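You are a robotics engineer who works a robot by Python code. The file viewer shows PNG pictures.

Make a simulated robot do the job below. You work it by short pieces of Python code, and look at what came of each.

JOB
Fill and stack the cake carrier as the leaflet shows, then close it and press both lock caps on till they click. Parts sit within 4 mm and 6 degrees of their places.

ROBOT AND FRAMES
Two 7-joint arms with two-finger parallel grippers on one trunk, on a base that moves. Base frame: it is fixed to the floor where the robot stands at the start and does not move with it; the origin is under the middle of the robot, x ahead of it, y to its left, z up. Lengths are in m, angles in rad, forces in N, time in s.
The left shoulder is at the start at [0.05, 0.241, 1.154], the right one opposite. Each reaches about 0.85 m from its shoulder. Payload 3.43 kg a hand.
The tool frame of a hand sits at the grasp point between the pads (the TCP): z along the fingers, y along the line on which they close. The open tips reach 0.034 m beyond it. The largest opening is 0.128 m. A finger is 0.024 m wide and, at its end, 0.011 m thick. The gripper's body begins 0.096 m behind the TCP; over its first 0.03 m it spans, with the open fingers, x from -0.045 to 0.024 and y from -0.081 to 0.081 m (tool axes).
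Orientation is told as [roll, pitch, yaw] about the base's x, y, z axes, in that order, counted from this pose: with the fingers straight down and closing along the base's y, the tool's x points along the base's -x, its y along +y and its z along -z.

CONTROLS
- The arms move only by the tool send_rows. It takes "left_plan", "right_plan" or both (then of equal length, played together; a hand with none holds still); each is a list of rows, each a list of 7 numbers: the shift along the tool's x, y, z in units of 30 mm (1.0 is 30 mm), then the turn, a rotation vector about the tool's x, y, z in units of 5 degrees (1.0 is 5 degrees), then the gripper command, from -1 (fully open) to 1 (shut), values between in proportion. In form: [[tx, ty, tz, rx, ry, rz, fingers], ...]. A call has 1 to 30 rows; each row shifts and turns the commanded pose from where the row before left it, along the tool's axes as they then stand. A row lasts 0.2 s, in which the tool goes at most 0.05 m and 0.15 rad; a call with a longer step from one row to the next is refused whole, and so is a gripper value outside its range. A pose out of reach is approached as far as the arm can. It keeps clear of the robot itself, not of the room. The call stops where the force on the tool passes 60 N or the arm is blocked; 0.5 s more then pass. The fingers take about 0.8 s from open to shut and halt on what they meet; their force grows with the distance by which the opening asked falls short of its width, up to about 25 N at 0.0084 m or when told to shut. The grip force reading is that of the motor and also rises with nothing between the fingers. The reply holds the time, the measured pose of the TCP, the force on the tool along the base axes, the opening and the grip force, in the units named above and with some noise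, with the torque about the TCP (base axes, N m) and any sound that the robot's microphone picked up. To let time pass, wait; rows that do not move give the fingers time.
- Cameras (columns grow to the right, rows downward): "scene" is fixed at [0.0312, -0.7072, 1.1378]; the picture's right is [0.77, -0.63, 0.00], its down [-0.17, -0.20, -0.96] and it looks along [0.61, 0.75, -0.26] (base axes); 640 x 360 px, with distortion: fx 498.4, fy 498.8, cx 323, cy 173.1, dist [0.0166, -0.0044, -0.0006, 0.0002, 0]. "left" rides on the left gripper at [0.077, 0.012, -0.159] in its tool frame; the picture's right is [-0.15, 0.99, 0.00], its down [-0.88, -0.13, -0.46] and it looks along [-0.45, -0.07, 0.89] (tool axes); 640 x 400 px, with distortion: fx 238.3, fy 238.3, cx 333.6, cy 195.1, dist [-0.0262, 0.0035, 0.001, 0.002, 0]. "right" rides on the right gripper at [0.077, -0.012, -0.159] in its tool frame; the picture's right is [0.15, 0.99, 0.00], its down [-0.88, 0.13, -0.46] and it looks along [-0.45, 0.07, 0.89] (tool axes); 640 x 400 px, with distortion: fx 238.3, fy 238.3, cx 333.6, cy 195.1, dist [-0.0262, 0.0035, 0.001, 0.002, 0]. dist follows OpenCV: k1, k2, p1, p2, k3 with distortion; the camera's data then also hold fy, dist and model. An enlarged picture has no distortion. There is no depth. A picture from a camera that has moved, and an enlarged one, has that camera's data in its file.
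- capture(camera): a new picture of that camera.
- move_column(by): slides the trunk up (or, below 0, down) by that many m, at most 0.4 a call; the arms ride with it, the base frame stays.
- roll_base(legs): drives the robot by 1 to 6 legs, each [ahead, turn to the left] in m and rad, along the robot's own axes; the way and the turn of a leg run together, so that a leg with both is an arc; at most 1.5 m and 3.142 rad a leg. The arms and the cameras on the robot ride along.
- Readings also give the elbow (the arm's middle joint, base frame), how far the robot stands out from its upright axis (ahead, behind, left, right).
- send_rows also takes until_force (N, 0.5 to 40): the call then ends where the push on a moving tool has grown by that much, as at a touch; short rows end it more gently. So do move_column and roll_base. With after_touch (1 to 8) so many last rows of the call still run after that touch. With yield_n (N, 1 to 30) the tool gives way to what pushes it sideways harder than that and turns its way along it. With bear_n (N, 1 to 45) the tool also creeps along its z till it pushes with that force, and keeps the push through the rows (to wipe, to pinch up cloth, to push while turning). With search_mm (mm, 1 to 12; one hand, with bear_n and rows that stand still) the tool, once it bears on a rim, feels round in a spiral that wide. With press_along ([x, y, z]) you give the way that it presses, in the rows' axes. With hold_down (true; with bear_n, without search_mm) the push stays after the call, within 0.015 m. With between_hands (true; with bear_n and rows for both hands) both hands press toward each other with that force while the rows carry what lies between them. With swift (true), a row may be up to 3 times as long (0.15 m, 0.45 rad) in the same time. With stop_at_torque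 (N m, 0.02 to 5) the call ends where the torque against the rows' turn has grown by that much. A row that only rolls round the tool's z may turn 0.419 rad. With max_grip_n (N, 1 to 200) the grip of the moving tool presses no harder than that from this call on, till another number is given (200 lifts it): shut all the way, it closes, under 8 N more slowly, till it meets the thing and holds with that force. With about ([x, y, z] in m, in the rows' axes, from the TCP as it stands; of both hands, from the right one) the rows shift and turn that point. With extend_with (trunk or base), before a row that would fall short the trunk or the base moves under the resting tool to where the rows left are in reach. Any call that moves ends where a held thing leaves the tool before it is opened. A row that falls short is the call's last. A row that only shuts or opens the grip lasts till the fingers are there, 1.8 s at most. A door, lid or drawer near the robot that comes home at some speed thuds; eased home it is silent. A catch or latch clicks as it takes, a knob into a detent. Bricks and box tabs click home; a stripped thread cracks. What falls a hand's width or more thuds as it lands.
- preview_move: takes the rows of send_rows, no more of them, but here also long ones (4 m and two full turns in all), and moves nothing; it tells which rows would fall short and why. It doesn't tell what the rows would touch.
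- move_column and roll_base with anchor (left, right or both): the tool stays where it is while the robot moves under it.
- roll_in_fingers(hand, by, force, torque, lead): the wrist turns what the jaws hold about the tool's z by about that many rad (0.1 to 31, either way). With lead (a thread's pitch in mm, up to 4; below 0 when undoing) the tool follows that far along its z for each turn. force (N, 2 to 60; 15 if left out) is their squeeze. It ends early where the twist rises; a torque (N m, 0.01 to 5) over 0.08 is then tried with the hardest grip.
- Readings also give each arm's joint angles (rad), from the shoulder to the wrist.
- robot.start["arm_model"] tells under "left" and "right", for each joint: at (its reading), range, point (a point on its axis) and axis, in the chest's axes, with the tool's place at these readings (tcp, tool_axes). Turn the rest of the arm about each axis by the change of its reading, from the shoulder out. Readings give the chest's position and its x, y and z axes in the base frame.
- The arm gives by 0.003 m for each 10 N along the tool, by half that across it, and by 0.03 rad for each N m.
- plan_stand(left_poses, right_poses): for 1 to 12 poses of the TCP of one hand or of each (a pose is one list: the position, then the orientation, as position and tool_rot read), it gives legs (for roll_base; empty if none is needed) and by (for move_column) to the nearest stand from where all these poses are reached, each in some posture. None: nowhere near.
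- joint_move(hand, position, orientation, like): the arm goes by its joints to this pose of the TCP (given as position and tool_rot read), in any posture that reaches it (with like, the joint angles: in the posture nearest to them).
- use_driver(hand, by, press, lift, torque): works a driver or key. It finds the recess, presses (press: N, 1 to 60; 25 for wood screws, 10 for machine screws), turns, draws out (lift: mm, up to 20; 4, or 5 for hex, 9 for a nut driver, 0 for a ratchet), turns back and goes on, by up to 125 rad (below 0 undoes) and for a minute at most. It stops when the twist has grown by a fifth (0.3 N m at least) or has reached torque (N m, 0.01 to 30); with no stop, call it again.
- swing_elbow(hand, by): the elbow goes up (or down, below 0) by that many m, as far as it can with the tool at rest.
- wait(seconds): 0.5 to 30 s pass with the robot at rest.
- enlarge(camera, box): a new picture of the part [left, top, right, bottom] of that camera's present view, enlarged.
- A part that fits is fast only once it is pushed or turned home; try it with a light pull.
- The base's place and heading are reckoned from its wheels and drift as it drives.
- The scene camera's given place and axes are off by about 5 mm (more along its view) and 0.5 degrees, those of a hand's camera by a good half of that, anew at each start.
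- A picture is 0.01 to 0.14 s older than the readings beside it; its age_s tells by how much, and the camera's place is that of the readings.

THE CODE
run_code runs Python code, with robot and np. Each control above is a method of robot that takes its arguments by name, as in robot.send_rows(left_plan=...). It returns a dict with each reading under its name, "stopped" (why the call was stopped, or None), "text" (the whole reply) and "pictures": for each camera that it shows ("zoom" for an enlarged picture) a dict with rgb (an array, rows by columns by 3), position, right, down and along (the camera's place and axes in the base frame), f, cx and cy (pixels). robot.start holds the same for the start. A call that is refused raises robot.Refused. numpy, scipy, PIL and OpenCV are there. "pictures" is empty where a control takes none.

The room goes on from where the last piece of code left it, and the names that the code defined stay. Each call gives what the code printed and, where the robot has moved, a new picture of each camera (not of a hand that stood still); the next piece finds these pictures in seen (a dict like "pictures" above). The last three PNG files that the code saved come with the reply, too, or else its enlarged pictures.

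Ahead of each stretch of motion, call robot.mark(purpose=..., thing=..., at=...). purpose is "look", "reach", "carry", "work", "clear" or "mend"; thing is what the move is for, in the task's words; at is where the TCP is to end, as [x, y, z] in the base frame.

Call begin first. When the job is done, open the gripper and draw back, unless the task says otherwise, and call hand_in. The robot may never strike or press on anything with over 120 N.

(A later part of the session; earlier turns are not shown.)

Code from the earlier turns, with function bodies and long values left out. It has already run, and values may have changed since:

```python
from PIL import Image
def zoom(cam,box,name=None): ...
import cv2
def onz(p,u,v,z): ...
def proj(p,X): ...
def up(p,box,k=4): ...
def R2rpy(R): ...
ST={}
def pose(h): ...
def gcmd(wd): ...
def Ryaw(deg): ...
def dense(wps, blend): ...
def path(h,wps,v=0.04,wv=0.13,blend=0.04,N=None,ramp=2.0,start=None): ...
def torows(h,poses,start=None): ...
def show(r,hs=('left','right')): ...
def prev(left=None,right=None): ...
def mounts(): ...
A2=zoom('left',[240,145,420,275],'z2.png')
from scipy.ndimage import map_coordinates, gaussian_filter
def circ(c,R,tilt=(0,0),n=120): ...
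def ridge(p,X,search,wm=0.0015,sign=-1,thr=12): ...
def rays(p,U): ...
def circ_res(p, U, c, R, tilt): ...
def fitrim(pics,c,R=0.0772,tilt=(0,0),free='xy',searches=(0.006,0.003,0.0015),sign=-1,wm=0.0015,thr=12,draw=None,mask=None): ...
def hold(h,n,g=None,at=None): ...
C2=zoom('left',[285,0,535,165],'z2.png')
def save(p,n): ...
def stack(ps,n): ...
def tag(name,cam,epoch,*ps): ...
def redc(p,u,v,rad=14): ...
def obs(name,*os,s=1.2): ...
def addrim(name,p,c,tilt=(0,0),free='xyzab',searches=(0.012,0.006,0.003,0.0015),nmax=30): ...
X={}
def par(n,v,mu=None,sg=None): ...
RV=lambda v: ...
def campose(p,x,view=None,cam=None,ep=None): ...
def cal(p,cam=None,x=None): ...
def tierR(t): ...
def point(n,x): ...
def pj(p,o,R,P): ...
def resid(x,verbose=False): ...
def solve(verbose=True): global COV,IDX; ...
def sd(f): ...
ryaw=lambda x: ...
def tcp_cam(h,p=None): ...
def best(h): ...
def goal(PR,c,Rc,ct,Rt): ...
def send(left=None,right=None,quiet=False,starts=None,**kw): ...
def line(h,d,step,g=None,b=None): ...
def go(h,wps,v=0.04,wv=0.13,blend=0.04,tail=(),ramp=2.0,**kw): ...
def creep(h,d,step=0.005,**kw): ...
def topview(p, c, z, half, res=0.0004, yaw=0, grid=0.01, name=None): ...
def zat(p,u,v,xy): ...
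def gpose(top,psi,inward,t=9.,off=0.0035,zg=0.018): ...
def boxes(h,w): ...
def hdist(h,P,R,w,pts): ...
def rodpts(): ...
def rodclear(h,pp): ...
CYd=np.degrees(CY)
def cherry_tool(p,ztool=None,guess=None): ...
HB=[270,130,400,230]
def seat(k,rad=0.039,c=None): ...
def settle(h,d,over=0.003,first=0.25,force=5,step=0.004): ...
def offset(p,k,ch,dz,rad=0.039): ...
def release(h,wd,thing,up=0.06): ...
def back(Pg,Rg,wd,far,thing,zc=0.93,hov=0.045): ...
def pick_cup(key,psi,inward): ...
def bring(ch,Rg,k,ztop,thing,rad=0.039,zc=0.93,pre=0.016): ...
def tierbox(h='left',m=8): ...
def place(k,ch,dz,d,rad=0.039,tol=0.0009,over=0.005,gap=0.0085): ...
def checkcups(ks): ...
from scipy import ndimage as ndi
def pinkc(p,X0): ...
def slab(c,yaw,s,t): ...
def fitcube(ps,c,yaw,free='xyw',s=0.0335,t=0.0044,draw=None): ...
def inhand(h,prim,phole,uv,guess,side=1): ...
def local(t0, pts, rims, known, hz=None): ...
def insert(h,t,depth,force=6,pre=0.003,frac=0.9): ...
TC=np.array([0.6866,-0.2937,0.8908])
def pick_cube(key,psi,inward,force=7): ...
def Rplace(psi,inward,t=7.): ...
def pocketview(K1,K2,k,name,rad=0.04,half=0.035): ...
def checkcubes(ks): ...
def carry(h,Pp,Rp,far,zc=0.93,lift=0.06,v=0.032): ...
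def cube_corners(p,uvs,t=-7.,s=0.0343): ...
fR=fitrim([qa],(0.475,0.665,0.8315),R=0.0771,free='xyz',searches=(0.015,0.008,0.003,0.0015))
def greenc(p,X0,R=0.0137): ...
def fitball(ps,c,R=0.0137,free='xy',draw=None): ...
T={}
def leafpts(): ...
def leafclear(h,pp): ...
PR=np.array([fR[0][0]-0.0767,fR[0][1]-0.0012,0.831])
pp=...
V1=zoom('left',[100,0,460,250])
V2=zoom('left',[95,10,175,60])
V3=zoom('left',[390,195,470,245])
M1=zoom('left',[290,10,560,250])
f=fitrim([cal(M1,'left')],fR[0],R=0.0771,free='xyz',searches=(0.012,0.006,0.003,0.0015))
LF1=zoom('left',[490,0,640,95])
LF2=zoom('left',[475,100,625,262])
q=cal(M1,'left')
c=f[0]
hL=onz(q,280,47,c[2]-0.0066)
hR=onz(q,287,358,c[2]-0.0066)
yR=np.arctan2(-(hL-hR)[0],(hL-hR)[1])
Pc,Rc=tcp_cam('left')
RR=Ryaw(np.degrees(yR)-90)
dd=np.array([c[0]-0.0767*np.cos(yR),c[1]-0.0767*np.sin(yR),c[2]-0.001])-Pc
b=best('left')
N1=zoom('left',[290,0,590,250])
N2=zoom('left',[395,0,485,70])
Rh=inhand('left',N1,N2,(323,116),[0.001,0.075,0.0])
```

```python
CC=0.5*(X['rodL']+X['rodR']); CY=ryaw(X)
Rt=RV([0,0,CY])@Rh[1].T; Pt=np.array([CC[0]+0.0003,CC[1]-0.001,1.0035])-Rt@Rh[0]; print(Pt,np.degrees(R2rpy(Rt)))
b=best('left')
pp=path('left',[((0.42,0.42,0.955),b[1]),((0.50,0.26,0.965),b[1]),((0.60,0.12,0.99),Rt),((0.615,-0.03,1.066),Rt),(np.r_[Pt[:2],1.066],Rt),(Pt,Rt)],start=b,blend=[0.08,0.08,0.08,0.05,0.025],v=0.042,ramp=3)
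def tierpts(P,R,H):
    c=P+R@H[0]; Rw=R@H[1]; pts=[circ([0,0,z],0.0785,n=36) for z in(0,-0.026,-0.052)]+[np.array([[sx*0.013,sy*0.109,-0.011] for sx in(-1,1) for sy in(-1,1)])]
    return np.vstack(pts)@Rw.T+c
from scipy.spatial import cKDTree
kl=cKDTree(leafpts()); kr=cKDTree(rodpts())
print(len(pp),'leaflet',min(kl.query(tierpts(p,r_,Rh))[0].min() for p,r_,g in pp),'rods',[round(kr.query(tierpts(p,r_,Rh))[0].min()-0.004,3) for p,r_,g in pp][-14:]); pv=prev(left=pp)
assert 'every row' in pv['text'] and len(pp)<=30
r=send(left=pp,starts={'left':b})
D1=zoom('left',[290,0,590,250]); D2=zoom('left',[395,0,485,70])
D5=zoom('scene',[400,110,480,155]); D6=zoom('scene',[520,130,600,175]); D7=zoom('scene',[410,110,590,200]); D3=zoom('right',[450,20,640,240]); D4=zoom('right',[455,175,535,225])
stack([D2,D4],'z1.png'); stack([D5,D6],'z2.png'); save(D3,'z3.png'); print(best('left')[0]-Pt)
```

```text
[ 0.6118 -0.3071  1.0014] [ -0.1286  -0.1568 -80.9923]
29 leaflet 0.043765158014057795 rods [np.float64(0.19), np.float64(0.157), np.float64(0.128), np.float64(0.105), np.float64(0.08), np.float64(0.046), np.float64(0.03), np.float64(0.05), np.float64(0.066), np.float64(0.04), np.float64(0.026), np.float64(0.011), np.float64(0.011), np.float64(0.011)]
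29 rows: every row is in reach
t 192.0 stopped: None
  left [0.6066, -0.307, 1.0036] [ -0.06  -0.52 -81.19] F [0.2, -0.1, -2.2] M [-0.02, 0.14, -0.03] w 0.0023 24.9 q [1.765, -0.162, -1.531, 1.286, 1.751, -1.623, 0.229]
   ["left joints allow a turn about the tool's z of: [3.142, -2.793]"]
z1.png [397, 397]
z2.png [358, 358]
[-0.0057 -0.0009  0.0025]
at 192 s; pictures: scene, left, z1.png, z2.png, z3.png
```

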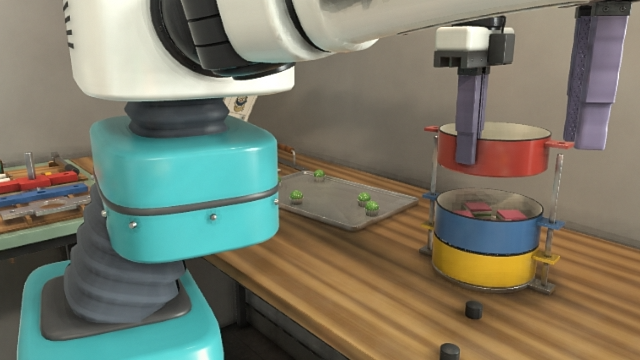

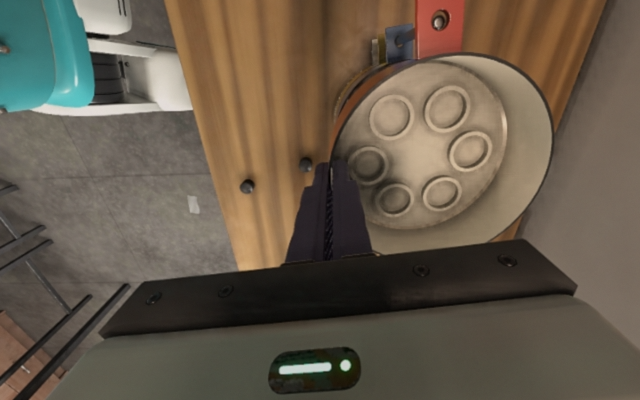

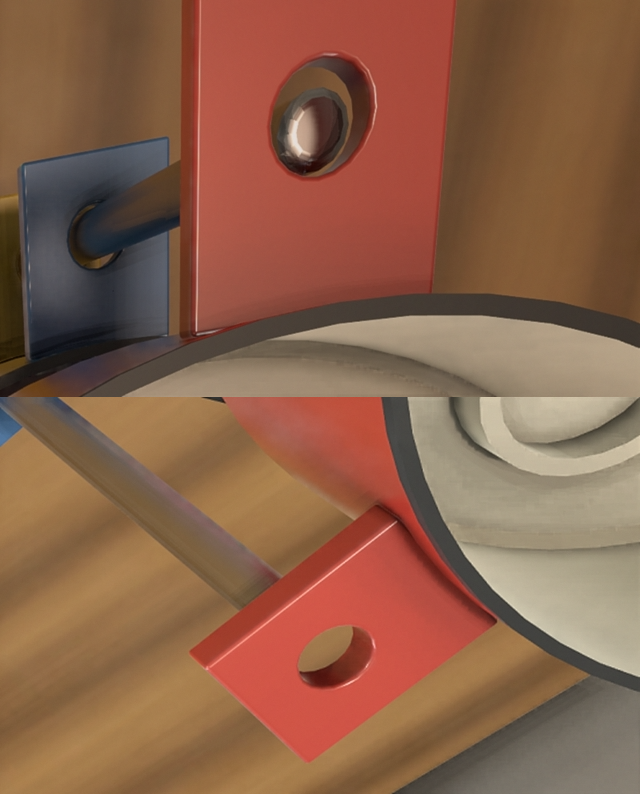

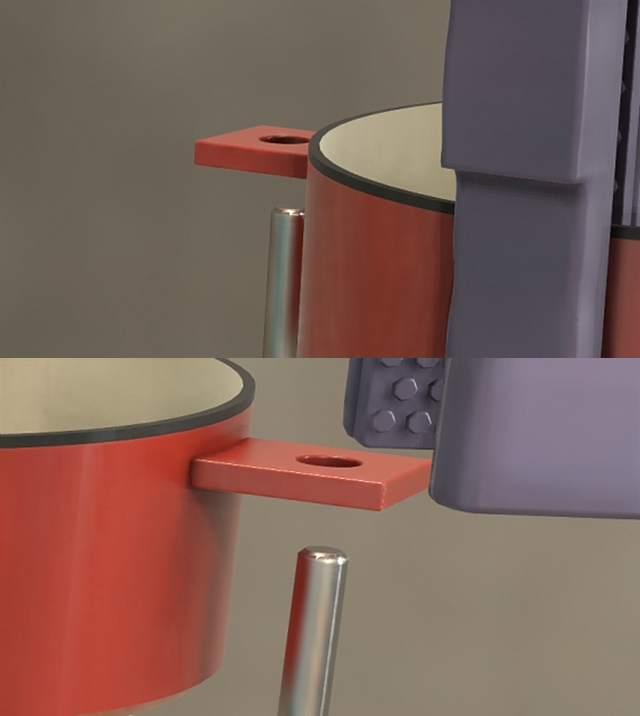

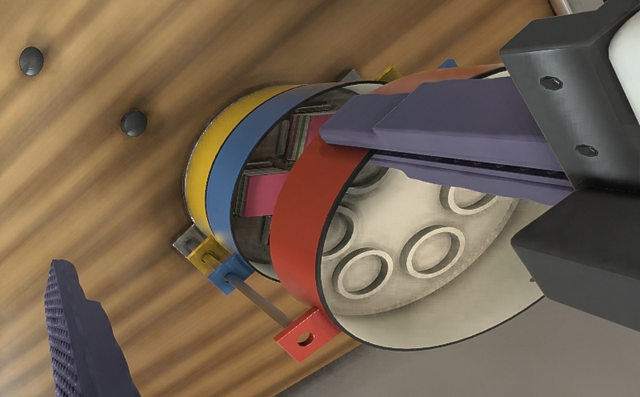

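```python
P,R=tcp_cam('left'); Rw=R@Rh[1]; n=Rw[:,2]; t0=np.r_[P+R@Rh[0],-n[1],n[0],CY]; print(t0)
q4=cal(D4,'right'); ax=[(D4,'right',np.r_[X['rodR'][:2],zat(q4,u,v,X['rodR'])[2]],u,v,3) for u,v in[(130,95),(258,199)]]
t=local(t0,[(D2,'left',1,323,116),(D4,'right',-1,336,260),(D5,'scene',1,285,140),(D6,'scene',-1,329,103)],[(D1,'left'),(D3,'right'),(D7,'scene')],[(D2,'left',X['rodL'],312,132,2)]+ax)
```

```text
[ 0.68   -0.2975  1.0063 -0.0055 -0.0017  0.1534]
left (array([ 0.6801, -0.2975,  1.0063]), 0.0771, array([-0.4055,  0.0228]), [62], 0.028)
right (array([ 0.6806, -0.2945,  1.0046]), 0.0771, array([-0.4524, -0.0364]), [60], 0.053)
scene (array([ 0.681, -0.295,  1.005]), 0.0771, array([-0.4561, -0.1147]), [79], 0.086)
pose [ 0.6806 -0.2952  1.005 ] [-0.5388 -0.0768  8.4651] cost 29.1 pt res [-0.1  0.3 -0.5 -0.4 -1.7 -2.1  0.1  0.4 -0.3  0.4  1.1 -1.   0.9 -0.9] view [ 0.0003  0.002  -0.0011  0.0005 -0.0001  0.0016 -0.0003 -0.0005  0.0003  0.0006 -0.0003 -0.0013]
rodL-hole [ 0.0048  0.001  -0.0155] rodR-hole [ 0.0058  0.0015 -0.017 ]
at 192 s; pictures: none, as the robot has not moved
```

```python
b=best('left'); Pt,Rt=goal(b,t[:3],tierR(t),[CC[0],CC[1],t[2]-0.007],RV([0,0,CY]))
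r=go('left',[(Pt,Rt)],v=0.005)
D1=zoom('left',[290,0,590,250]); D2=zoom('left',[395,0,485,70])
D5=zoom('scene',[400,110,480,155]); D6=zoom('scene',[520,130,600,175]); D7=zoom('scene',[410,110,590,200]); D3=zoom('right',[450,20,640,240]); D4=zoom('right',[455,175,535,225])
stack([D2,D4],'z1.png'); stack([D5,D6],'z2.png')
```

```text
t 193.0 stopped: None
  left [0.6115, -0.3059, 0.9985] [  0.06   0.23 -80.9 ] F [-0.4, 0.2, -1.7] M [-0.05, 0.13, -0.04] w 0.0023 25.1 q [1.754, -0.169, -1.543, 1.264, 1.744, -1.625, 0.218]
   ["left joints allow a turn about the tool's z of: [3.142, -2.793]"]
z1.png [397, 397]
z2.png [358, 358]
at 193 s; pictures: scene, left, z1.png, z2.png
```

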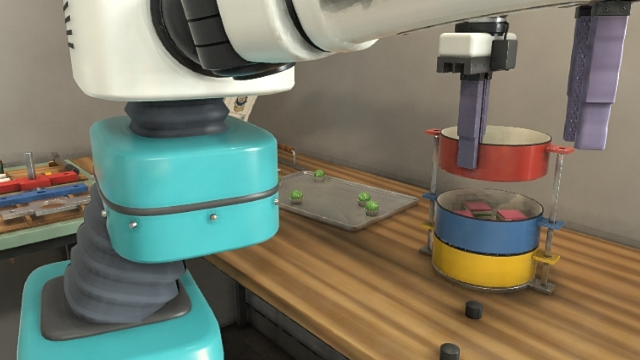

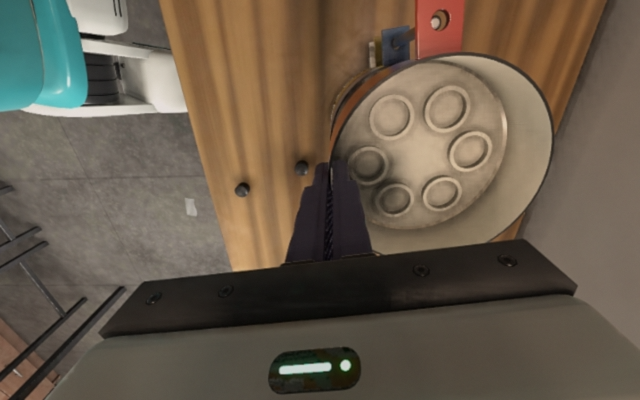

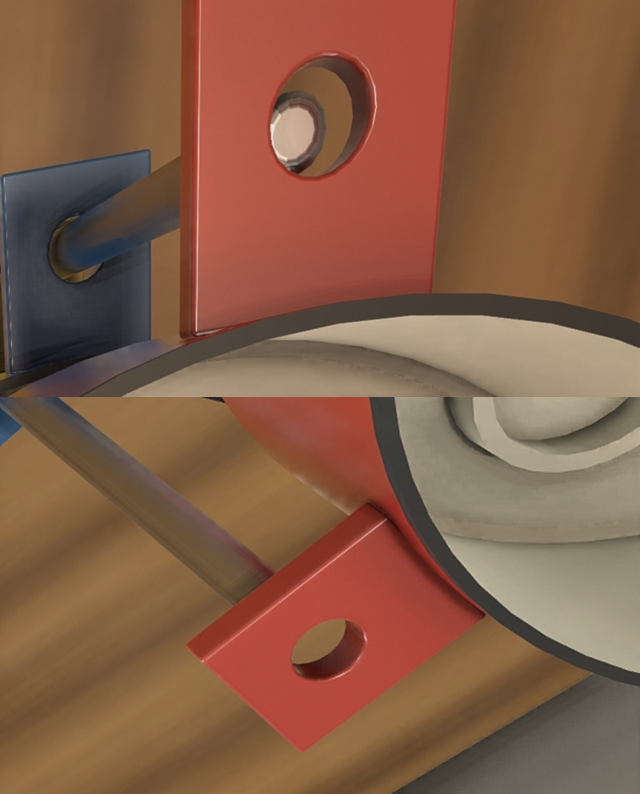

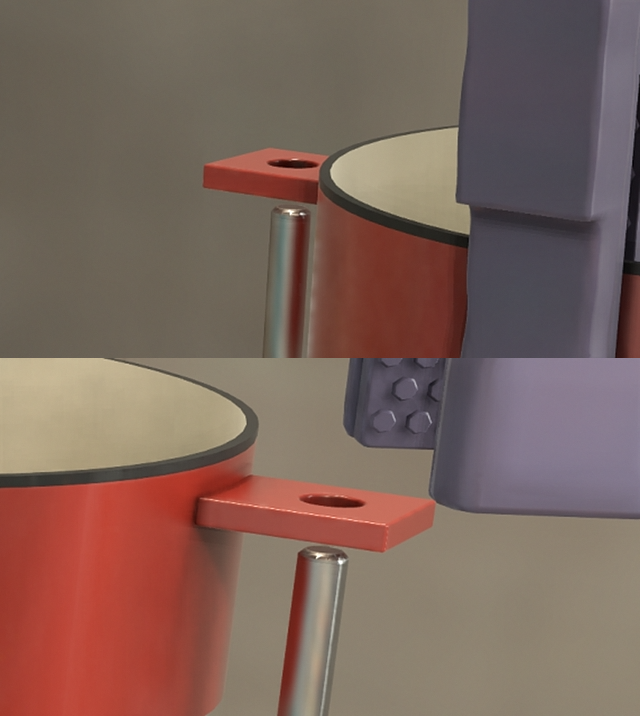

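```python
P,R=tcp_cam('left'); Rw=R@Rh[1]; n=Rw[:,2]; t0=np.r_[P+R@Rh[0]+[0,0.001,-0.001],-n[1],n[0],CY]
q4=cal(D4,'right'); ax=[(D4,'right',np.r_[X['rodR'][:2],zat(q4,u,v,X['rodR'])[2]],u,v,3) for u,v in[(130,95),(251,192)]]
t=local(t0,[(D2,'left',1,323,116),(D4,'right',-1,329,253),(D5,'scene',1,293,163),(D6,'scene',-1,332,143)],[(D1,'left'),(D3,'right'),(D7,'scene')],[(D2,'left',X['rodL'],292,132,2)]+ax)
assert np.linalg.norm(t[:2]-CC[:2])<0.002
r,b1=insert('left',t,0.022,pre=0.001,frac=0.7)
D2=zoom('left',[395,0,485,70]); D5=zoom('scene',[400,110,480,155]); D6=zoom('scene',[520,130,600,175]); stack([D5,D6],'z2.png')
```

```text
left (array([ 0.685 , -0.2949,  0.9996]), 0.0771, array([ 0.2591, -0.1249]), [68], 0.028)
right (array([ 0.6859, -0.2934,  0.9977]), 0.0771, array([ 0.1622, -0.041 ]), [59], 0.051)
scene (array([ 0.6861, -0.2938,  0.9983]), 0.0771, array([ 0.2765, -0.118 ]), [82], 0.059)
pose [ 0.6854 -0.2943  0.9984] [ 0.1965 -0.0609  8.8787] cost 28.3 pt res [-0.2  0.  -1.1 -0.4 -1.7 -1.5  0.6  0.3 -0.3  1.4  1.6 -0.9  1.3 -0.5] view [ 0.0003  0.0005 -0.0013 -0.0004  0.      0.0021 -0.0007 -0.0008  0.0002  0.0012 -0.0006 -0.0016]
rodL-hole [ 0.0006  0.0001 -0.01  ] rodR-hole [ 0.0003  0.0003 -0.0092]
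t 194.7 stopped: stopped in row 6 (left hand): the force on the tool changed by as much as was asked; the commanded pose now lies on the row's line, as far along as the tool got
  left [0.614, -0.3063, 0.9873] [  0.63  -0.4  -80.62] F [-1.4, -1.1, -1.8] M [-0.13, 0.15, 0.08] w 0.0025 25.2 q [1.733, -0.159, -1.557, 1.286, 1.716, -1.602, 0.232]
   ["left joints allow a turn about the tool's z of: [3.142, -2.793]", "stopped in row 6 (left hand): the force on the tool changed by as much as was asked; the commanded pose now lies on the row's line, as far along as the tool got"]
moved [ 0.0025 -0.0006 -0.0116]
z2.png [358, 358]
at 195 s; pictures: scene, left, z2.png
```

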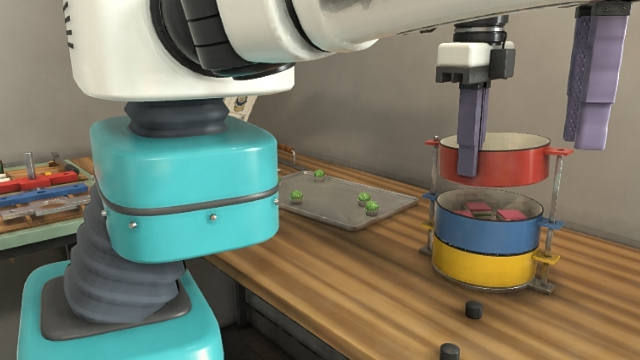

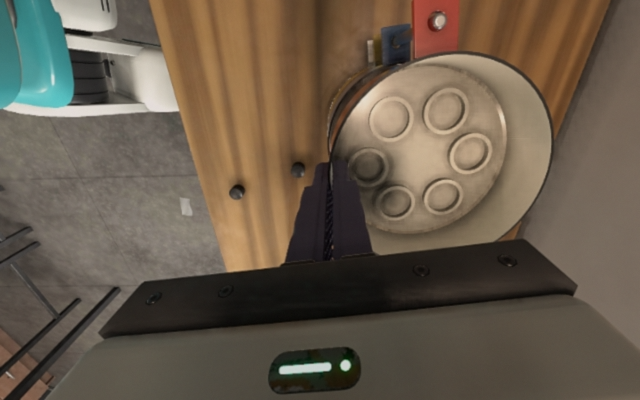

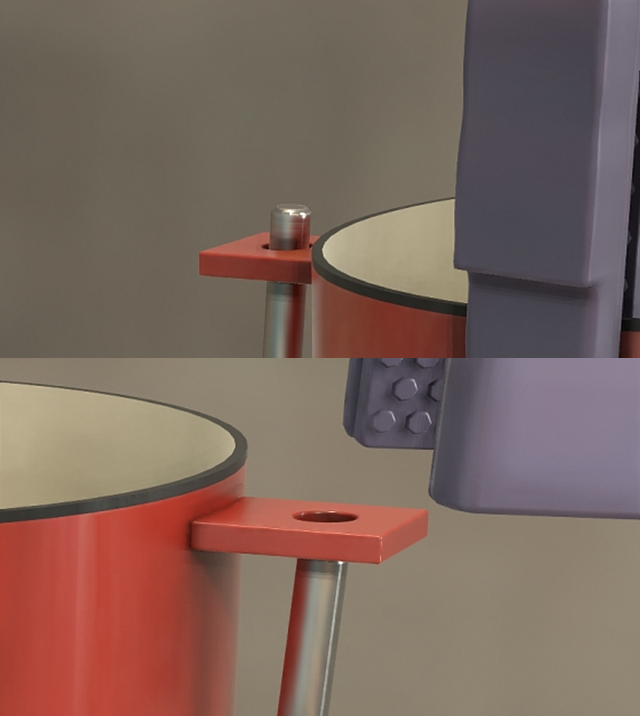

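```python
D1=zoom('left',[290,0,590,250]); D7=zoom('scene',[410,110,590,200]); D3=zoom('right',[450,20,640,240]); D4=zoom('right',[455,175,535,225])
stack([D2,D4],'z1.png'); stack([D7,D3],'z2.png')
```

```text
z1.png [397, 397]
z2.png [358, 397]
at 195 s; pictures: z1.png, z2.png
```

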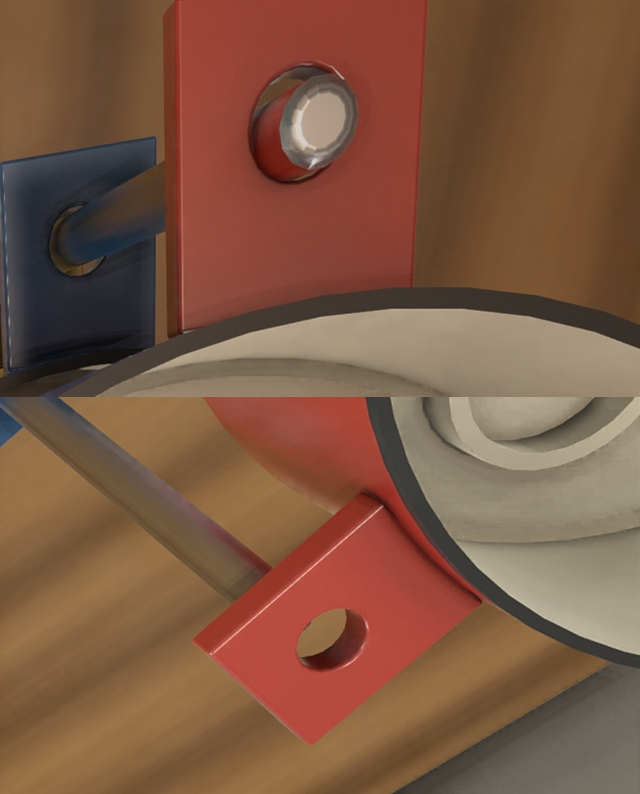

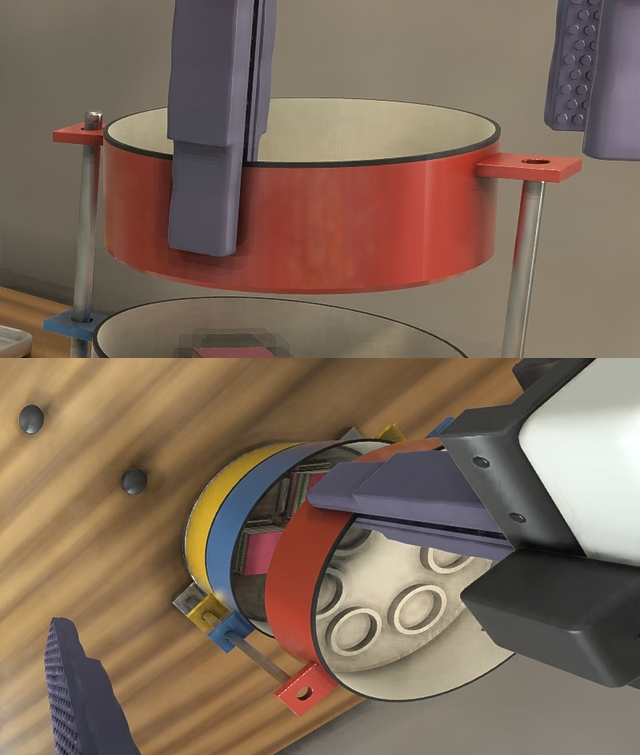

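```python
t0=np.array([0.688,-0.294,0.988,np.radians(-3.5),0,CY])
f=fitrim([cal(D1,'left')],t0[:3],R=0.0771,tilt=t0[3:5],free='xyzab',searches=(0.008,0.004,0.002,0.001)); print(f); t0[:3]=f[0]+[0,0.001,-0.001]; t0[3:5]=np.radians(f[2])
q4=cal(D4,'right'); ax=[(D4,'right',np.r_[X['rodR'][:2],zat(q4,u,v,X['rodR'])[2]],u,v,3) for u,v in[(130,95),(251,187)]]
t=local(t0,[(D2,'left',1,300,122),(D4,'right',-1,332,243),(D5,'scene',1,287,247),(D6,'scene',-1,325,158)],[(D1,'left'),(D3,'right'),(D7,'scene')],[(D2,'left',X['rodL'],322,121,2)]+ax)
```

```text
(array([ 0.6871, -0.2943,  0.989 ]), 0.0771, array([-3.783 , -1.4827]), [61], 0.03)
left (array([ 0.6871, -0.2943,  0.989 ]), 0.0771, array([-3.7956, -1.4873]), [62], 0.028)
right (array([ 0.6872, -0.2914,  0.9875]), 0.0771, array([-3.7538, -1.4208]), [59], 0.057)
scene (array([ 0.6878, -0.2917,  0.9879]), 0.0771, array([-3.7331, -1.5177]), [83], 0.07)
pose [ 0.6869 -0.2923  0.9881] [-3.8449 -1.4423  9.2018] cost 30.7 pt res [ 0.   0.4 -0.3 -0.4 -1.9 -2.7  0.4  0.7 -0.5  0.2  1.4 -1.2  0.1  0. ] view [-0.0004  0.0017 -0.0008  0.0004  0.0001  0.0017 -0.0004 -0.0007  0.0002  0.0002 -0.0005 -0.001 ]
rodL-hole [-0.0006 -0.0011  0.0072] rodR-hole [-0.0018 -0.0015 -0.0059]
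at 195 s; pictures: none, as the robot has not moved
```

```python
robot.mark(purpose='mend',thing='red tier',at=[0.612,-0.308,0.982])
hole=lambda t,s:t[:3]+tierR(t)@np.array([0,s*X['shape'][1],-X['shape'][2]])
def tierpose_from_left(zL,tilt,yaw,dxy=(0,0)):
    t_=np.r_[0,0,0,tilt,yaw]; t_[:3]=np.r_[X['rodL'][:2]+dxy,zL]-hole(t_,1); return t_
b=best('left'); zL=hole(t,1)[2]
t1=tierpose_from_left(zL+0.0005,t[3:5],CY,(0,-0.0003)); t2=tierpose_from_left(zL+0.0005,t[3:5]*0.7,CY,(0,-0.0003))
G=[goal(b,t[:3],tierR(t),x[:3],tierR(x)) for x in(t1,t2)]; print([g[0]-b[0] for g in G])
pp=[(*G[0],1.0),(*G[0],1.0),(*G[1],1.0)]
r=send(left=pp,starts={'left':b})
D1=zoom('left',[290,0,590,250]); D2=zoom('left',[395,0,485,70]); D4=zoom('right',[455,175,535,225]); D5=zoom('scene',[400,110,480,155]); D6=zoom('scene',[520,130,600,175])
stack([D2,D4],'z1.png'); stack([D5,D6],'z2.png'); print(fitrim([cal(D1,'left')],t2[:3],R=0.0771,tilt=t2[3:5],free='xyzab',searches=(0.008,0.004,0.002,0.001)),t2[:3],np.degrees(t2[3:]))
```

```text
[array([-0.0013, -0.001 ,  0.0005]), array([-0.0013, -0.0012, -0.0013])]
t 195.6 stopped: None
  left [0.6117, -0.3058, 0.9858] [ -0.17   1.55 -81.07] F [0.8, 0.0, -2.3] M [-0.02, 0.16, 0.0] w 0.0022 24.9 q [1.73, -0.187, -1.557, 1.239, 1.731, -1.632, 0.204]
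   ["left joints allow a turn about the tool's z of: [3.142, -2.793]"]
z1.png [397, 397]
z2.png [358, 358]
(array([ 0.6852, -0.2953,  0.9865]), 0.0771, array([-1.9982, -0.035 ]), [67], 0.036) [ 0.6857 -0.2941  0.9866] [-2.6914 -1.0096  8.7893]
at 196 s; pictures: scene, z1.png, z2.png
```

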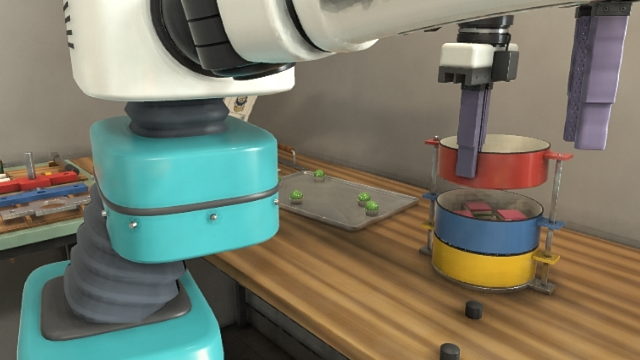

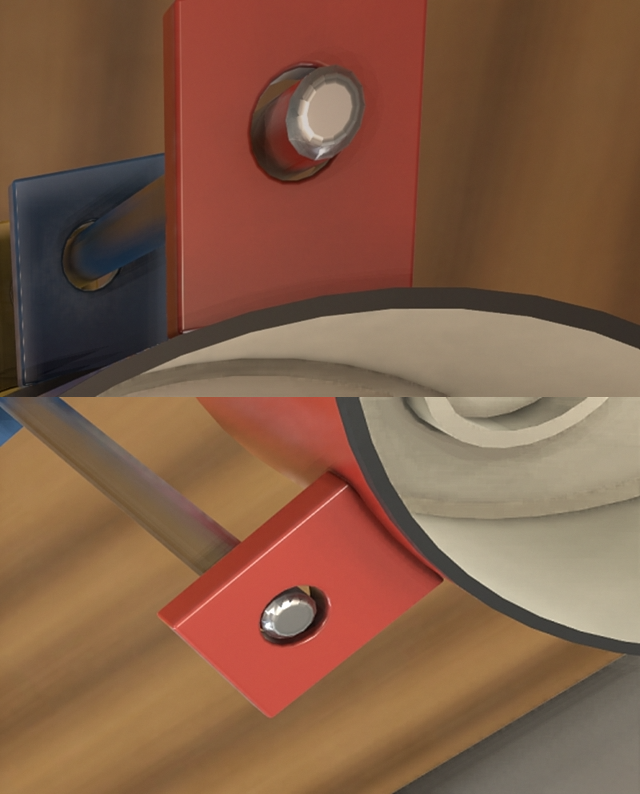

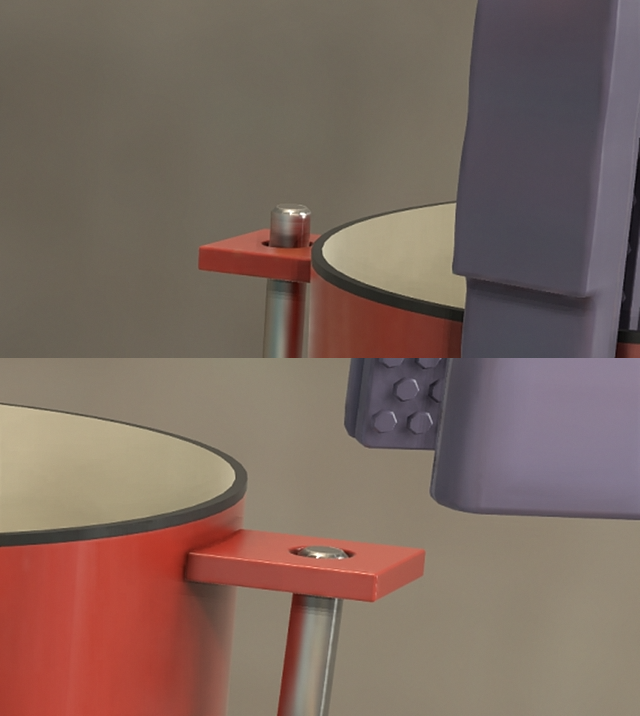

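```python
robot.mark(purpose='carry',thing='red tier',at=[0.612,-0.307,0.942])
b=best('left'); tn=np.array([0.6854,-0.2942,0.9855,np.radians(-2.0),0,CY])
G=[goal(b,tn[:3],tierR(tn),[0.6858,-0.294,z],RV([0,0,CY])) for z in(0.972,0.951)]
r=go('left',[G[0],G[1]],v=0.009,blend=0.003)
r=creep('left',[0,0,-0.014],step=0.003,until_force=6)
F1=zoom('left',[290,0,590,250]); F3=zoom('scene',[405,140,595,300],'z1.png')
print(fitrim([cal(F1,'left')],[0.686,-0.295,0.944],R=0.0771,free='xyzab'),fitrim([cal(F3,'scene')],[0.686,-0.294,0.943],R=0.0771,free='xyzab',searches=(0.003,0.002,0.001)),best('left')[0])
```

```text
t 197.2 stopped: None
  left [0.6115, -0.3066, 0.9502] [  0.11   3.32 -81.19] F [0.3, 1.2, -2.0] M [0.01, 0.16, -0.02] w 0.0022 24.7 q [1.672, -0.211, -1.606, 1.218, 1.693, -1.609, 0.201]
   ["left joints allow a turn about the tool's z of: [3.142, -2.793]"]
t 198.7 stopped: stopped in row 5 (left hand): the force on the tool changed by as much as was asked; the commanded pose now lies on the row's line, as far along as the tool got
  left [0.6112, -0.3073, 0.9426] [  0.17   3.5  -81.25] F [-0.5, -0.4, 1.2] M [0.14, 0.12, -0.01] w 0.0022 25.0 q [1.656, -0.216, -1.614, 1.211, 1.679, -1.604, 0.197]
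   ["left joints allow a turn about the tool's z of: [3.142, -2.793]", "stopped in row 5 (left hand): the force on the tool changed by as much as was asked; the commanded pose now lies on the row's line, as far along as the tool got"]
(array([ 0.6869, -0.2954,  0.9448]), 0.0771, array([-0.023 , -0.3095]), [70], 0.034) (array([ 0.6872, -0.2934,  0.9434]), 0.0771, array([ 0.0542, -0.4206]), [76], 0.079) [ 0.6118 -0.3077  0.9423]
at 199 s; pictures: scene, left, z1.png
```

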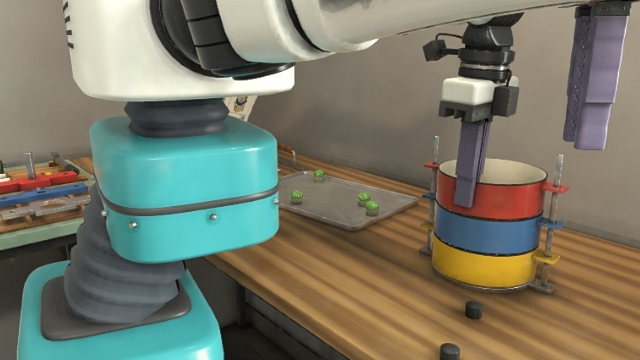

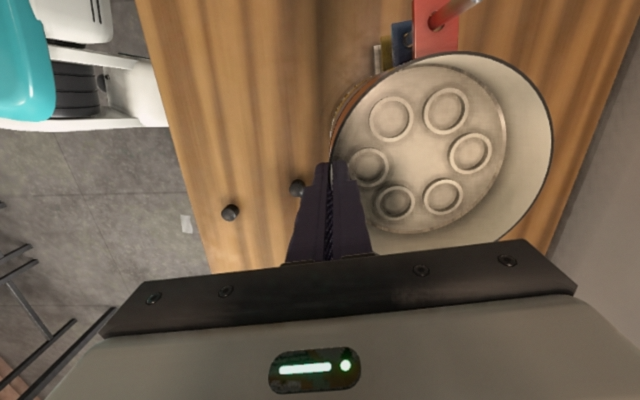

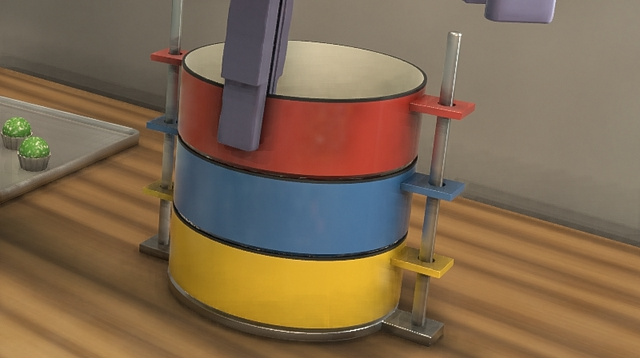

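```python
TC=np.array([0.6866,-0.2937,0.9432])
im1=topview(cal(A2),[0.71,0.13],0.789,0.2,0.0005,grid=0.02); im2=topview(cal(C2),[0.71,0.13],0.789,0.2,0.0005,grid=0.02)
Image.fromarray(np.hstack([im1,im2])).save('z1.png')
def fingerfoot(c,psi,off,w):
    # outline points of both finger tips; the thing sits at tool x = off
    R=Ryaw(psi); pts=[[x-off,s*(w/2+y),0] for s in(-1,1) for x in np.linspace(-.012,.012,9) for y in np.linspace(0,.011,4)]
    return np.array(pts)@R.T[:,:2]+np.array(c[:2])
order=[-60,0,60,120,180,-120]; PLAN=[]
for i,k in enumerate(order):
    bestc=None
    for da in range(-30,31,2):
        for off in(0,0.002,0.004,0.0055):
            F=fingerfoot(seat(k,0.044),CYd+k+da,off,0.037)
            cl=[0.0757-np.linalg.norm(F-TC[:2],axis=1).max()]+[np.linalg.norm(F-seat(j,0.044),axis=1).min()-0.015 for j in order[:i]]
            sc=min(min(cl),0.007)-0.15*off-1e-5*abs(da)
            if bestc is None or sc>bestc[0]: bestc=(sc,da,off,np.round(cl,4))
    print(k,bestc[1:]); PLAN.append((k,bestc[1],bestc[2]))
```

```text
-60 (0, 0, array([0.0124]))
0 (20, 0, array([0.0062, 0.0067]))
60 (20, 0, array([0.0062, 0.0483, 0.0067]))
120 (20, 0, array([0.0062, 0.0557, 0.0483, 0.0067]))
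180 (20, 0, array([0.0062, 0.0319, 0.0557, 0.0483, 0.0067]))
-120 (0, 0.0055, array([0.0075, 0.0027, 0.0451, 0.0686, 0.0451, 0.0027]))
at 199 s; pictures: z1.png
```

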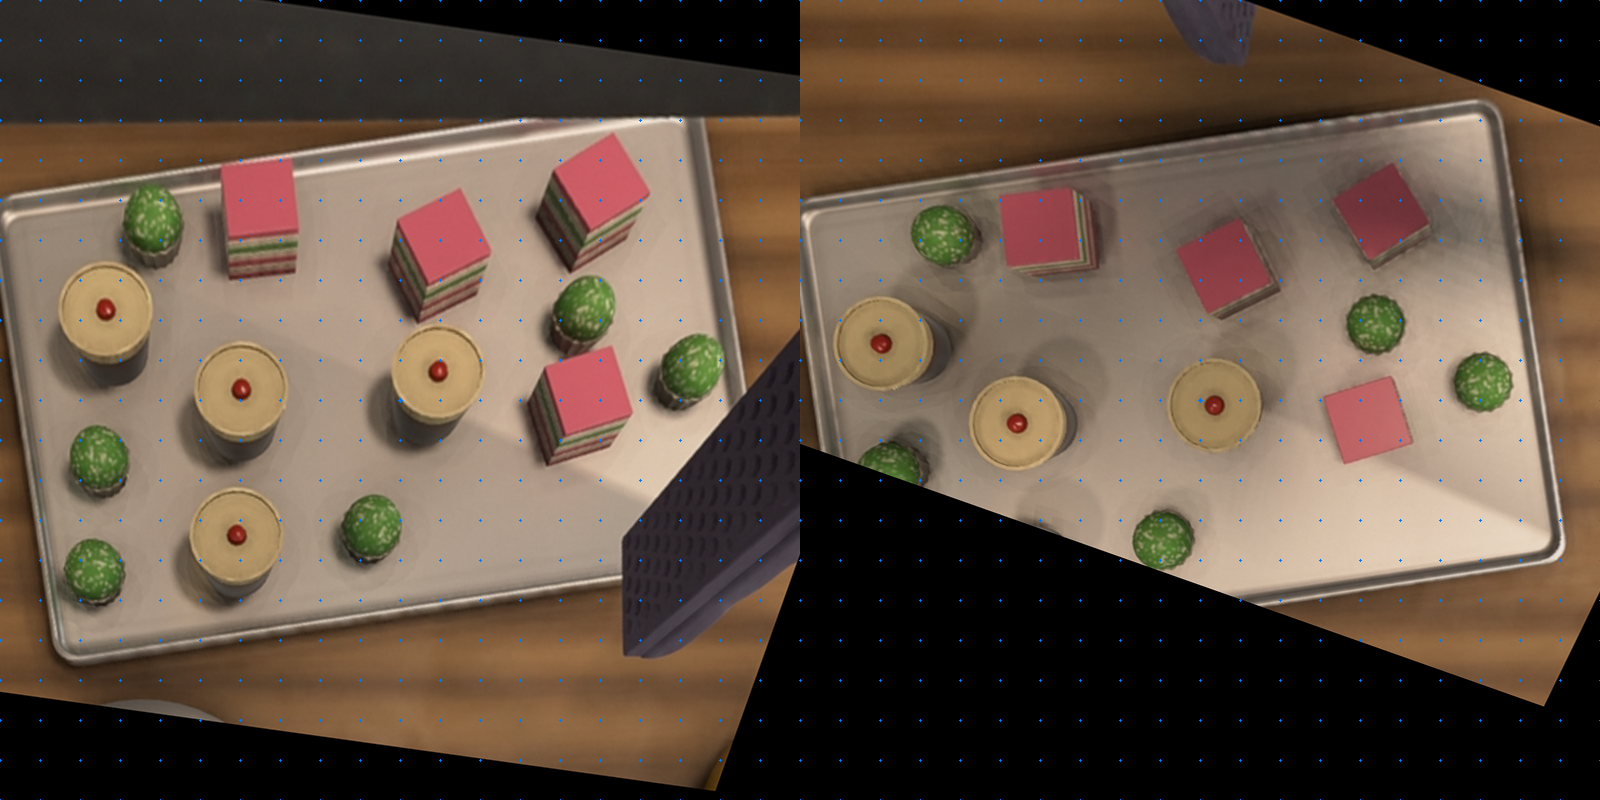

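```python
TZ=0.7995; TR=0.013; ZG=0.0265; DZT=-0.0335
release('left',0.016,'red tier')
Pg,Rg=gpose([*T['T6'][:2],TZ],-82,True,t=5.,off=0,zg=ZG)
r=back(Pg,Rg,0.046,False,'truffle',zc=1.01,hov=0.04)
RB=tierbox('right',10); J1=zoom('right',RB); print(fitrim([cal(J1,'right')],TC,R=0.0771,free='xyzab'))
p=zoom('left',[230,90,440,240]); q=cal(p,'left'); print(fitball([q],np.r_[T['T6'][:2],TZ],R=TR,draw='z1.png'),T['T6']); save(J1,'z2.png')
```

```text
rows 12 rod clearance 0.0316
t 203.6 stopped: None
  left [0.7178, -0.0085, 0.8618] [  0.23  -5.33 -82.05] F [0.0, -0.3, 0.2] M [0.01, 0.01, 0.02] w 0.0455 0.1 q [1.447, 0.82, -1.588, 1.843, 1.478, -1.398, -0.218]
   ["left joints allow a turn about the tool's z of: [2.793, -3.142]"]
(array([ 0.6861, -0.2943,  0.943 ]), 0.0771, array([0.1865, 0.0577]), [108], 0.035)
(array([ 0.7167, -0.0118,  0.7995]), 0.013, 0.407) [ 0.718  -0.0108  0.8019]
at 204 s; pictures: scene, left, z1.png, z2.png
```

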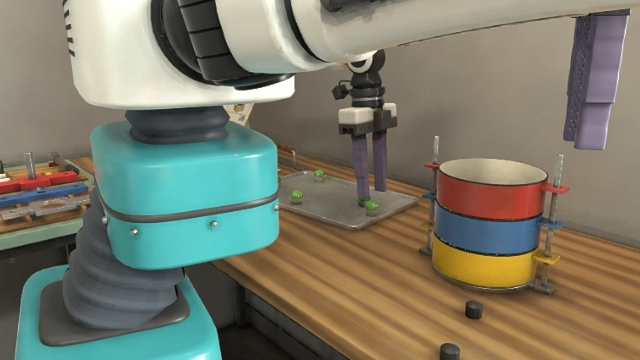

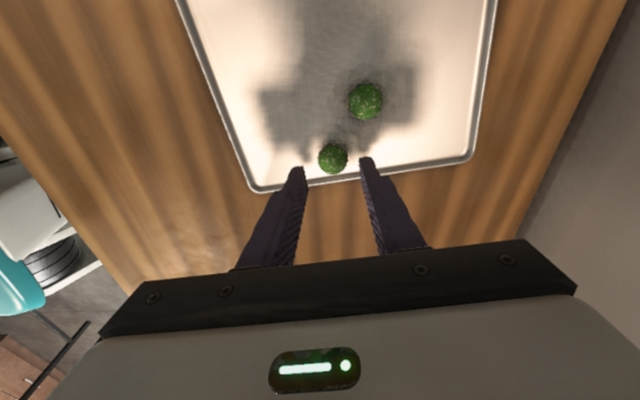

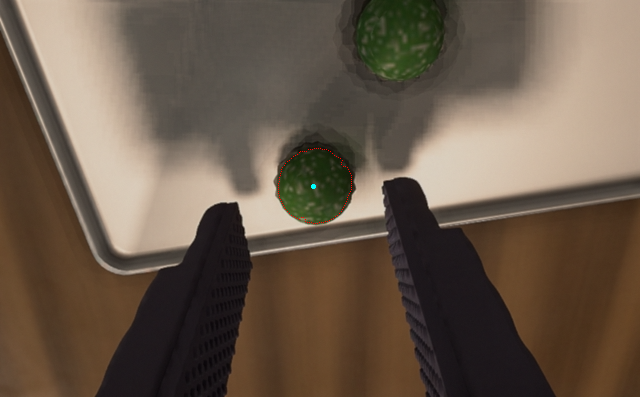

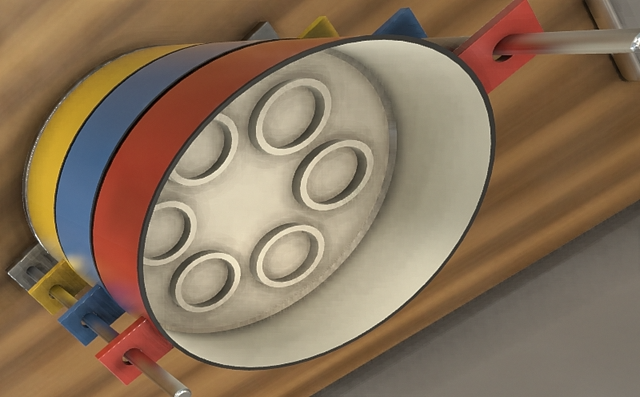

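```python
def greenc(p,X0,R=0.0137):
    a=gaussian_filter(p['rgb'].astype(float),(0.8,0.8,0)); s=a[...,1]-0.62*a[...,0]-0.38*a[...,2]
    u,v=proj(p,X0)[0]; rp=p['f']*R/((np.array(X0)-p['position'])@p['along']); yy,xx=np.mgrid[:s.shape[0],:s.shape[1]]; rr=np.hypot(xx-u,yy-v)
    s0=np.median(s[rr<0.6*rp]); m=(s>0.22*s0)&(rr<1.7*rp); m=ndi.binary_opening(ndi.binary_fill_holes(ndi.binary_closing(m,iterations=2)),iterations=2); lab,n=ndi.label(m); m=lab==(1+np.argmax(ndi.sum(m,lab,range(1,n+1))))
    c=max(cv2.findContours(m.astype(np.uint8),cv2.RETR_EXTERNAL,cv2.CHAIN_APPROX_NONE)[0],key=len)[:,0].astype(float)
    return c[::max(1,len(c)//80)]
print(fitball([q],np.r_[T['T6'][:2],TZ],R=TR,free='xyR',draw='z1.png'))
def pick_truffle(key,psi,inward,t,off,force=12):
    p=zoom('left',[230,90,440,240]); q=cal(p,'left'); dP=0.5*(pose('left')[0]-tcp_cam('left',p)[0])
    f=fitball([q],np.r_[T[key][:2],TZ-dP[2]],R=TR,free='xyR'); print(f)
    assert np.linalg.norm(f[0][:2]-T[key][:2])<0.006 and abs(f[1]-0.0132)<0.001
    Pg,Rg=gpose([*(f[0]+dP)[:2],TZ],psi,inward,t=t,off=off,zg=ZG)
    robot.mark(purpose='reach',thing='truffle',at=list(map(float,Pg)))
    r=go('left',[(Pg+[0,0,0.025],Rg),(Pg,Rg)],v=0.015,blend=0.005,quiet=True)
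    r=send(left=hold('left',1,1.0),max_grip_n=force)
    H=zoom('left',HB); P,R=tcp_cam('left',H); zz=TZ+0.5*(P[2]-pose('left')[0][2]); g=P+R@[off if inward else -off,0,ZG]
    f=fitball([cal(H,'left')],np.r_[g[:2],zz],R=TR,free='xyR',draw='z3.png'); ch=R.T@(f[0]-P); print(f,'in tool',ch)
    assert 0.023<r['left_grip_width']<0.032
    return ch,H
ch,H3=pick_truffle('T6',-82,True,5.,0)
a1=zoom('scene',[335,180,415,225],'z2.png')
```

```text
(array([ 0.717 , -0.0118,  0.7995]), np.float64(0.01401), 0.152)
(array([ 0.717 , -0.0118,  0.7996]), np.float64(0.01404), 0.166)
t 206.6 stopped: None
  left [0.718, -0.0074, 0.8284] [ -0.06  -4.93 -82.16] F [0.04, 0.3, 0.16] M [0.02, 0.02, 0.0] w 0.0289 11.9 q [1.386, 0.803, -1.613, 1.808, 1.424, -1.347, -0.229]
   ["left joints allow a turn about the tool's z of: [2.793, -3.142]"]
(array([ 0.7168, -0.0119,  0.7995]), np.float64(0.01404), 0.121) in tool [-0.0006  0.0001  0.0291]
at 207 s; pictures: scene, left, z1.png, z3.png, z2.png
```

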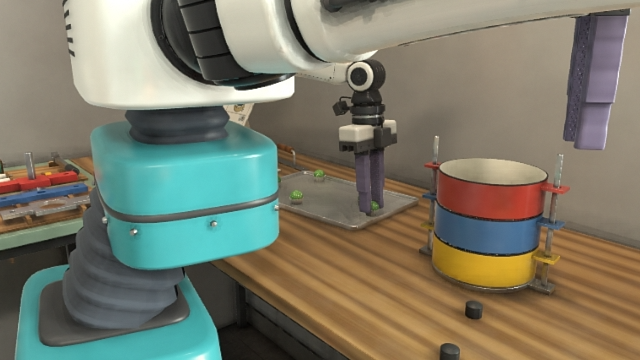

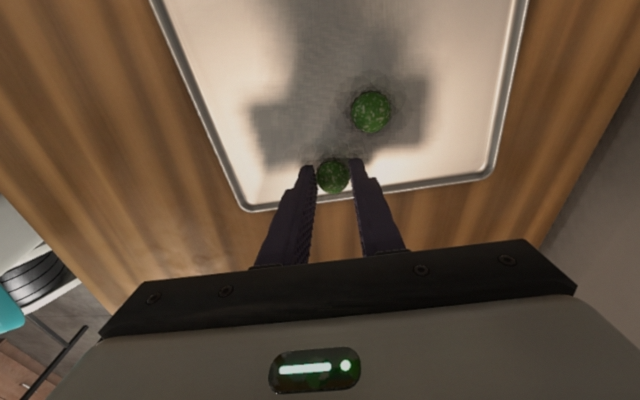

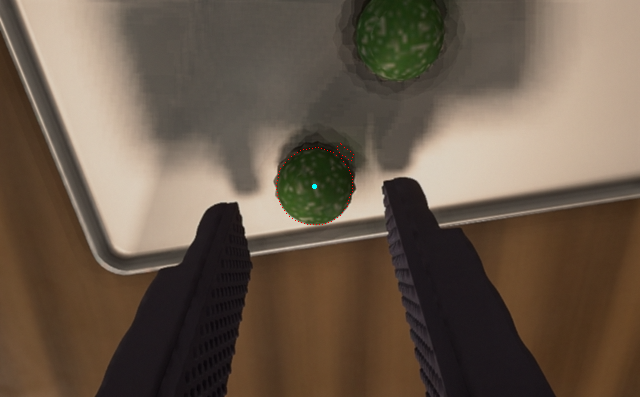

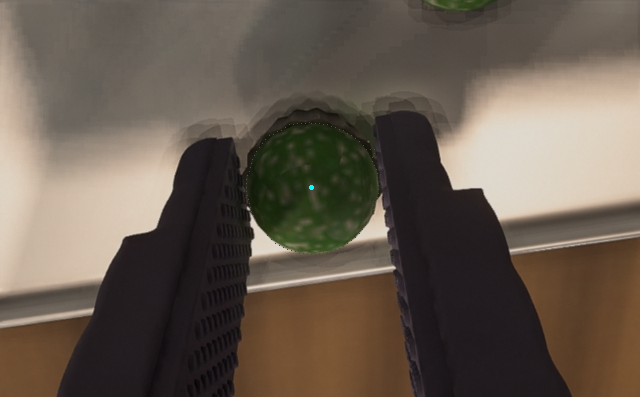

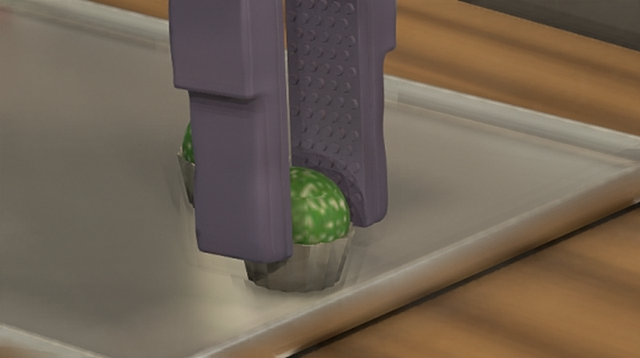

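```python
qs=cal(a1,'scene'); P,R=best('left'); w=0.0289
for nm,(u,v),loc in [('near tip',(290,261),(-0.012,-w/2,0.034)),('far tip',(362,227),(-0.012,w/2,0.034))]:
    Xw=P+R@np.array(loc); print(nm,Xw,zat(qs,u,v,Xw))
c=np.array([0.7172,-0.0108]); print('rim side',zat(qs,353,230,c),'ball top',zat(qs,300,166,c),'bottom side',zat(qs,250,280,c),zat(qs,341,280,c))
up(a1,(180,140,400,310),4).save('z1.png')
```

```text
near tip [ 0.7048 -0.0248  0.7956] [ 0.7044 -0.0243  0.7942]
far tip [ 0.7334 -0.0208  0.7955] [ 0.7334 -0.0209  0.7958]
rim side [ 0.7286 -0.0224  0.7966] ball top [ 0.7188 -0.0124  0.8133] bottom side [ 0.7102 -0.004   0.7819] [ 0.7267 -0.0205  0.7828]
at 207 s; pictures: z1.png
```

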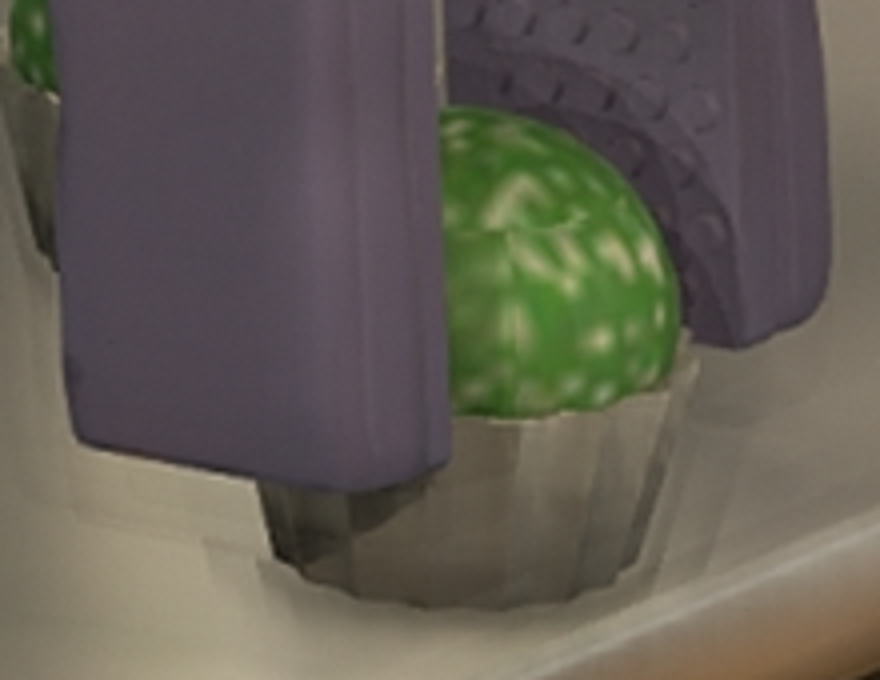

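```python
robot.mark(purpose='mend',thing='truffle',at=[0.718,-0.0075,0.825])
b=best('left'); g=gcmd(0.037); p1=b[0]-[0,0,0.003]
r=send(left=[(b[0],b[1],g),(p1,b[1],g),(p1,b[1],g),(p1,b[1],1.0)],starts={'left':b},max_grip_n=12)
def ball_in_hand(off):
    H=zoom('left',HB); P,R=tcp_cam('left',H); zz=TZ+0.5*(P[2]-pose('left')[0][2]); g=P+R@[off,0,ZG]
    f=fitball([cal(H,'left')],np.r_[g[:2],zz],R=TR,free='xyR',draw='z3.png'); ch=R.T@(f[0]-P); print(f,'in tool',ch); return ch,H
ch,H3=ball_in_hand(0); ch[1]=0
assert 0.027<r['left_grip_width']<0.031 and ch[2]<0.028
r=bring(ch,Rplace(CYd-60,True,5.),-60,0.9119,'truffle',rad=0.044,zc=1.015)
K1=zoom('left',tierbox()); K2=zoom('left',HB); stack([H3,K2],'z1.png'); save(K1,'z2.png')
d=offset(K1,-60,ch,DZT,0.044)
```

```text
t 208.8 stopped: None
  left [0.7168, -0.0097, 0.8267] [ -0.06  -4.93 -82.16] F [0.08, -0.04, -0.28] M [0.01, 0.01, 0.03] w 0.0289 11.4 q [1.381, 0.803, -1.614, 1.805, 1.421, -1.344, -0.229]
   ["left joints allow a turn about the tool's z of: [2.793, -3.142]"]
(array([ 0.7181, -0.0115,  0.7993]), np.float64(0.01409), 0.163) in tool [-0.001   0.0001  0.0271]
rows 18 rod clearance 0.0394
t 211.2 stopped: stopped in row 10 (left hand): the held thing left the tool; the commanded pose is now the measured one
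  left [0.7438, -0.1196, 1.004] [ -0.4   -4.87 -54.55] F [-0.1, 0.2, 0.2] M [-0.01, 0.01, 0.02] w 0.0079 0.1 q [1.686, 0.438, -1.461, 1.531, 1.648, -1.649, 0.342]
   ["left joints allow a turn about the tool's z of: [3.316, -2.618]", 'stopped in row 10 (left hand): the held thing left the tool; the commanded pose is now the measured one']
z1.png [397, 397]
tier (array([ 0.6863, -0.2957,  0.9437]), 0.0771, array([0., 0.]), [59], 0.055) to seat [-0.0311 -0.2054 -0.0658]
at 211 s; pictures: scene, left, z3.png, z1.png, z2.png
```

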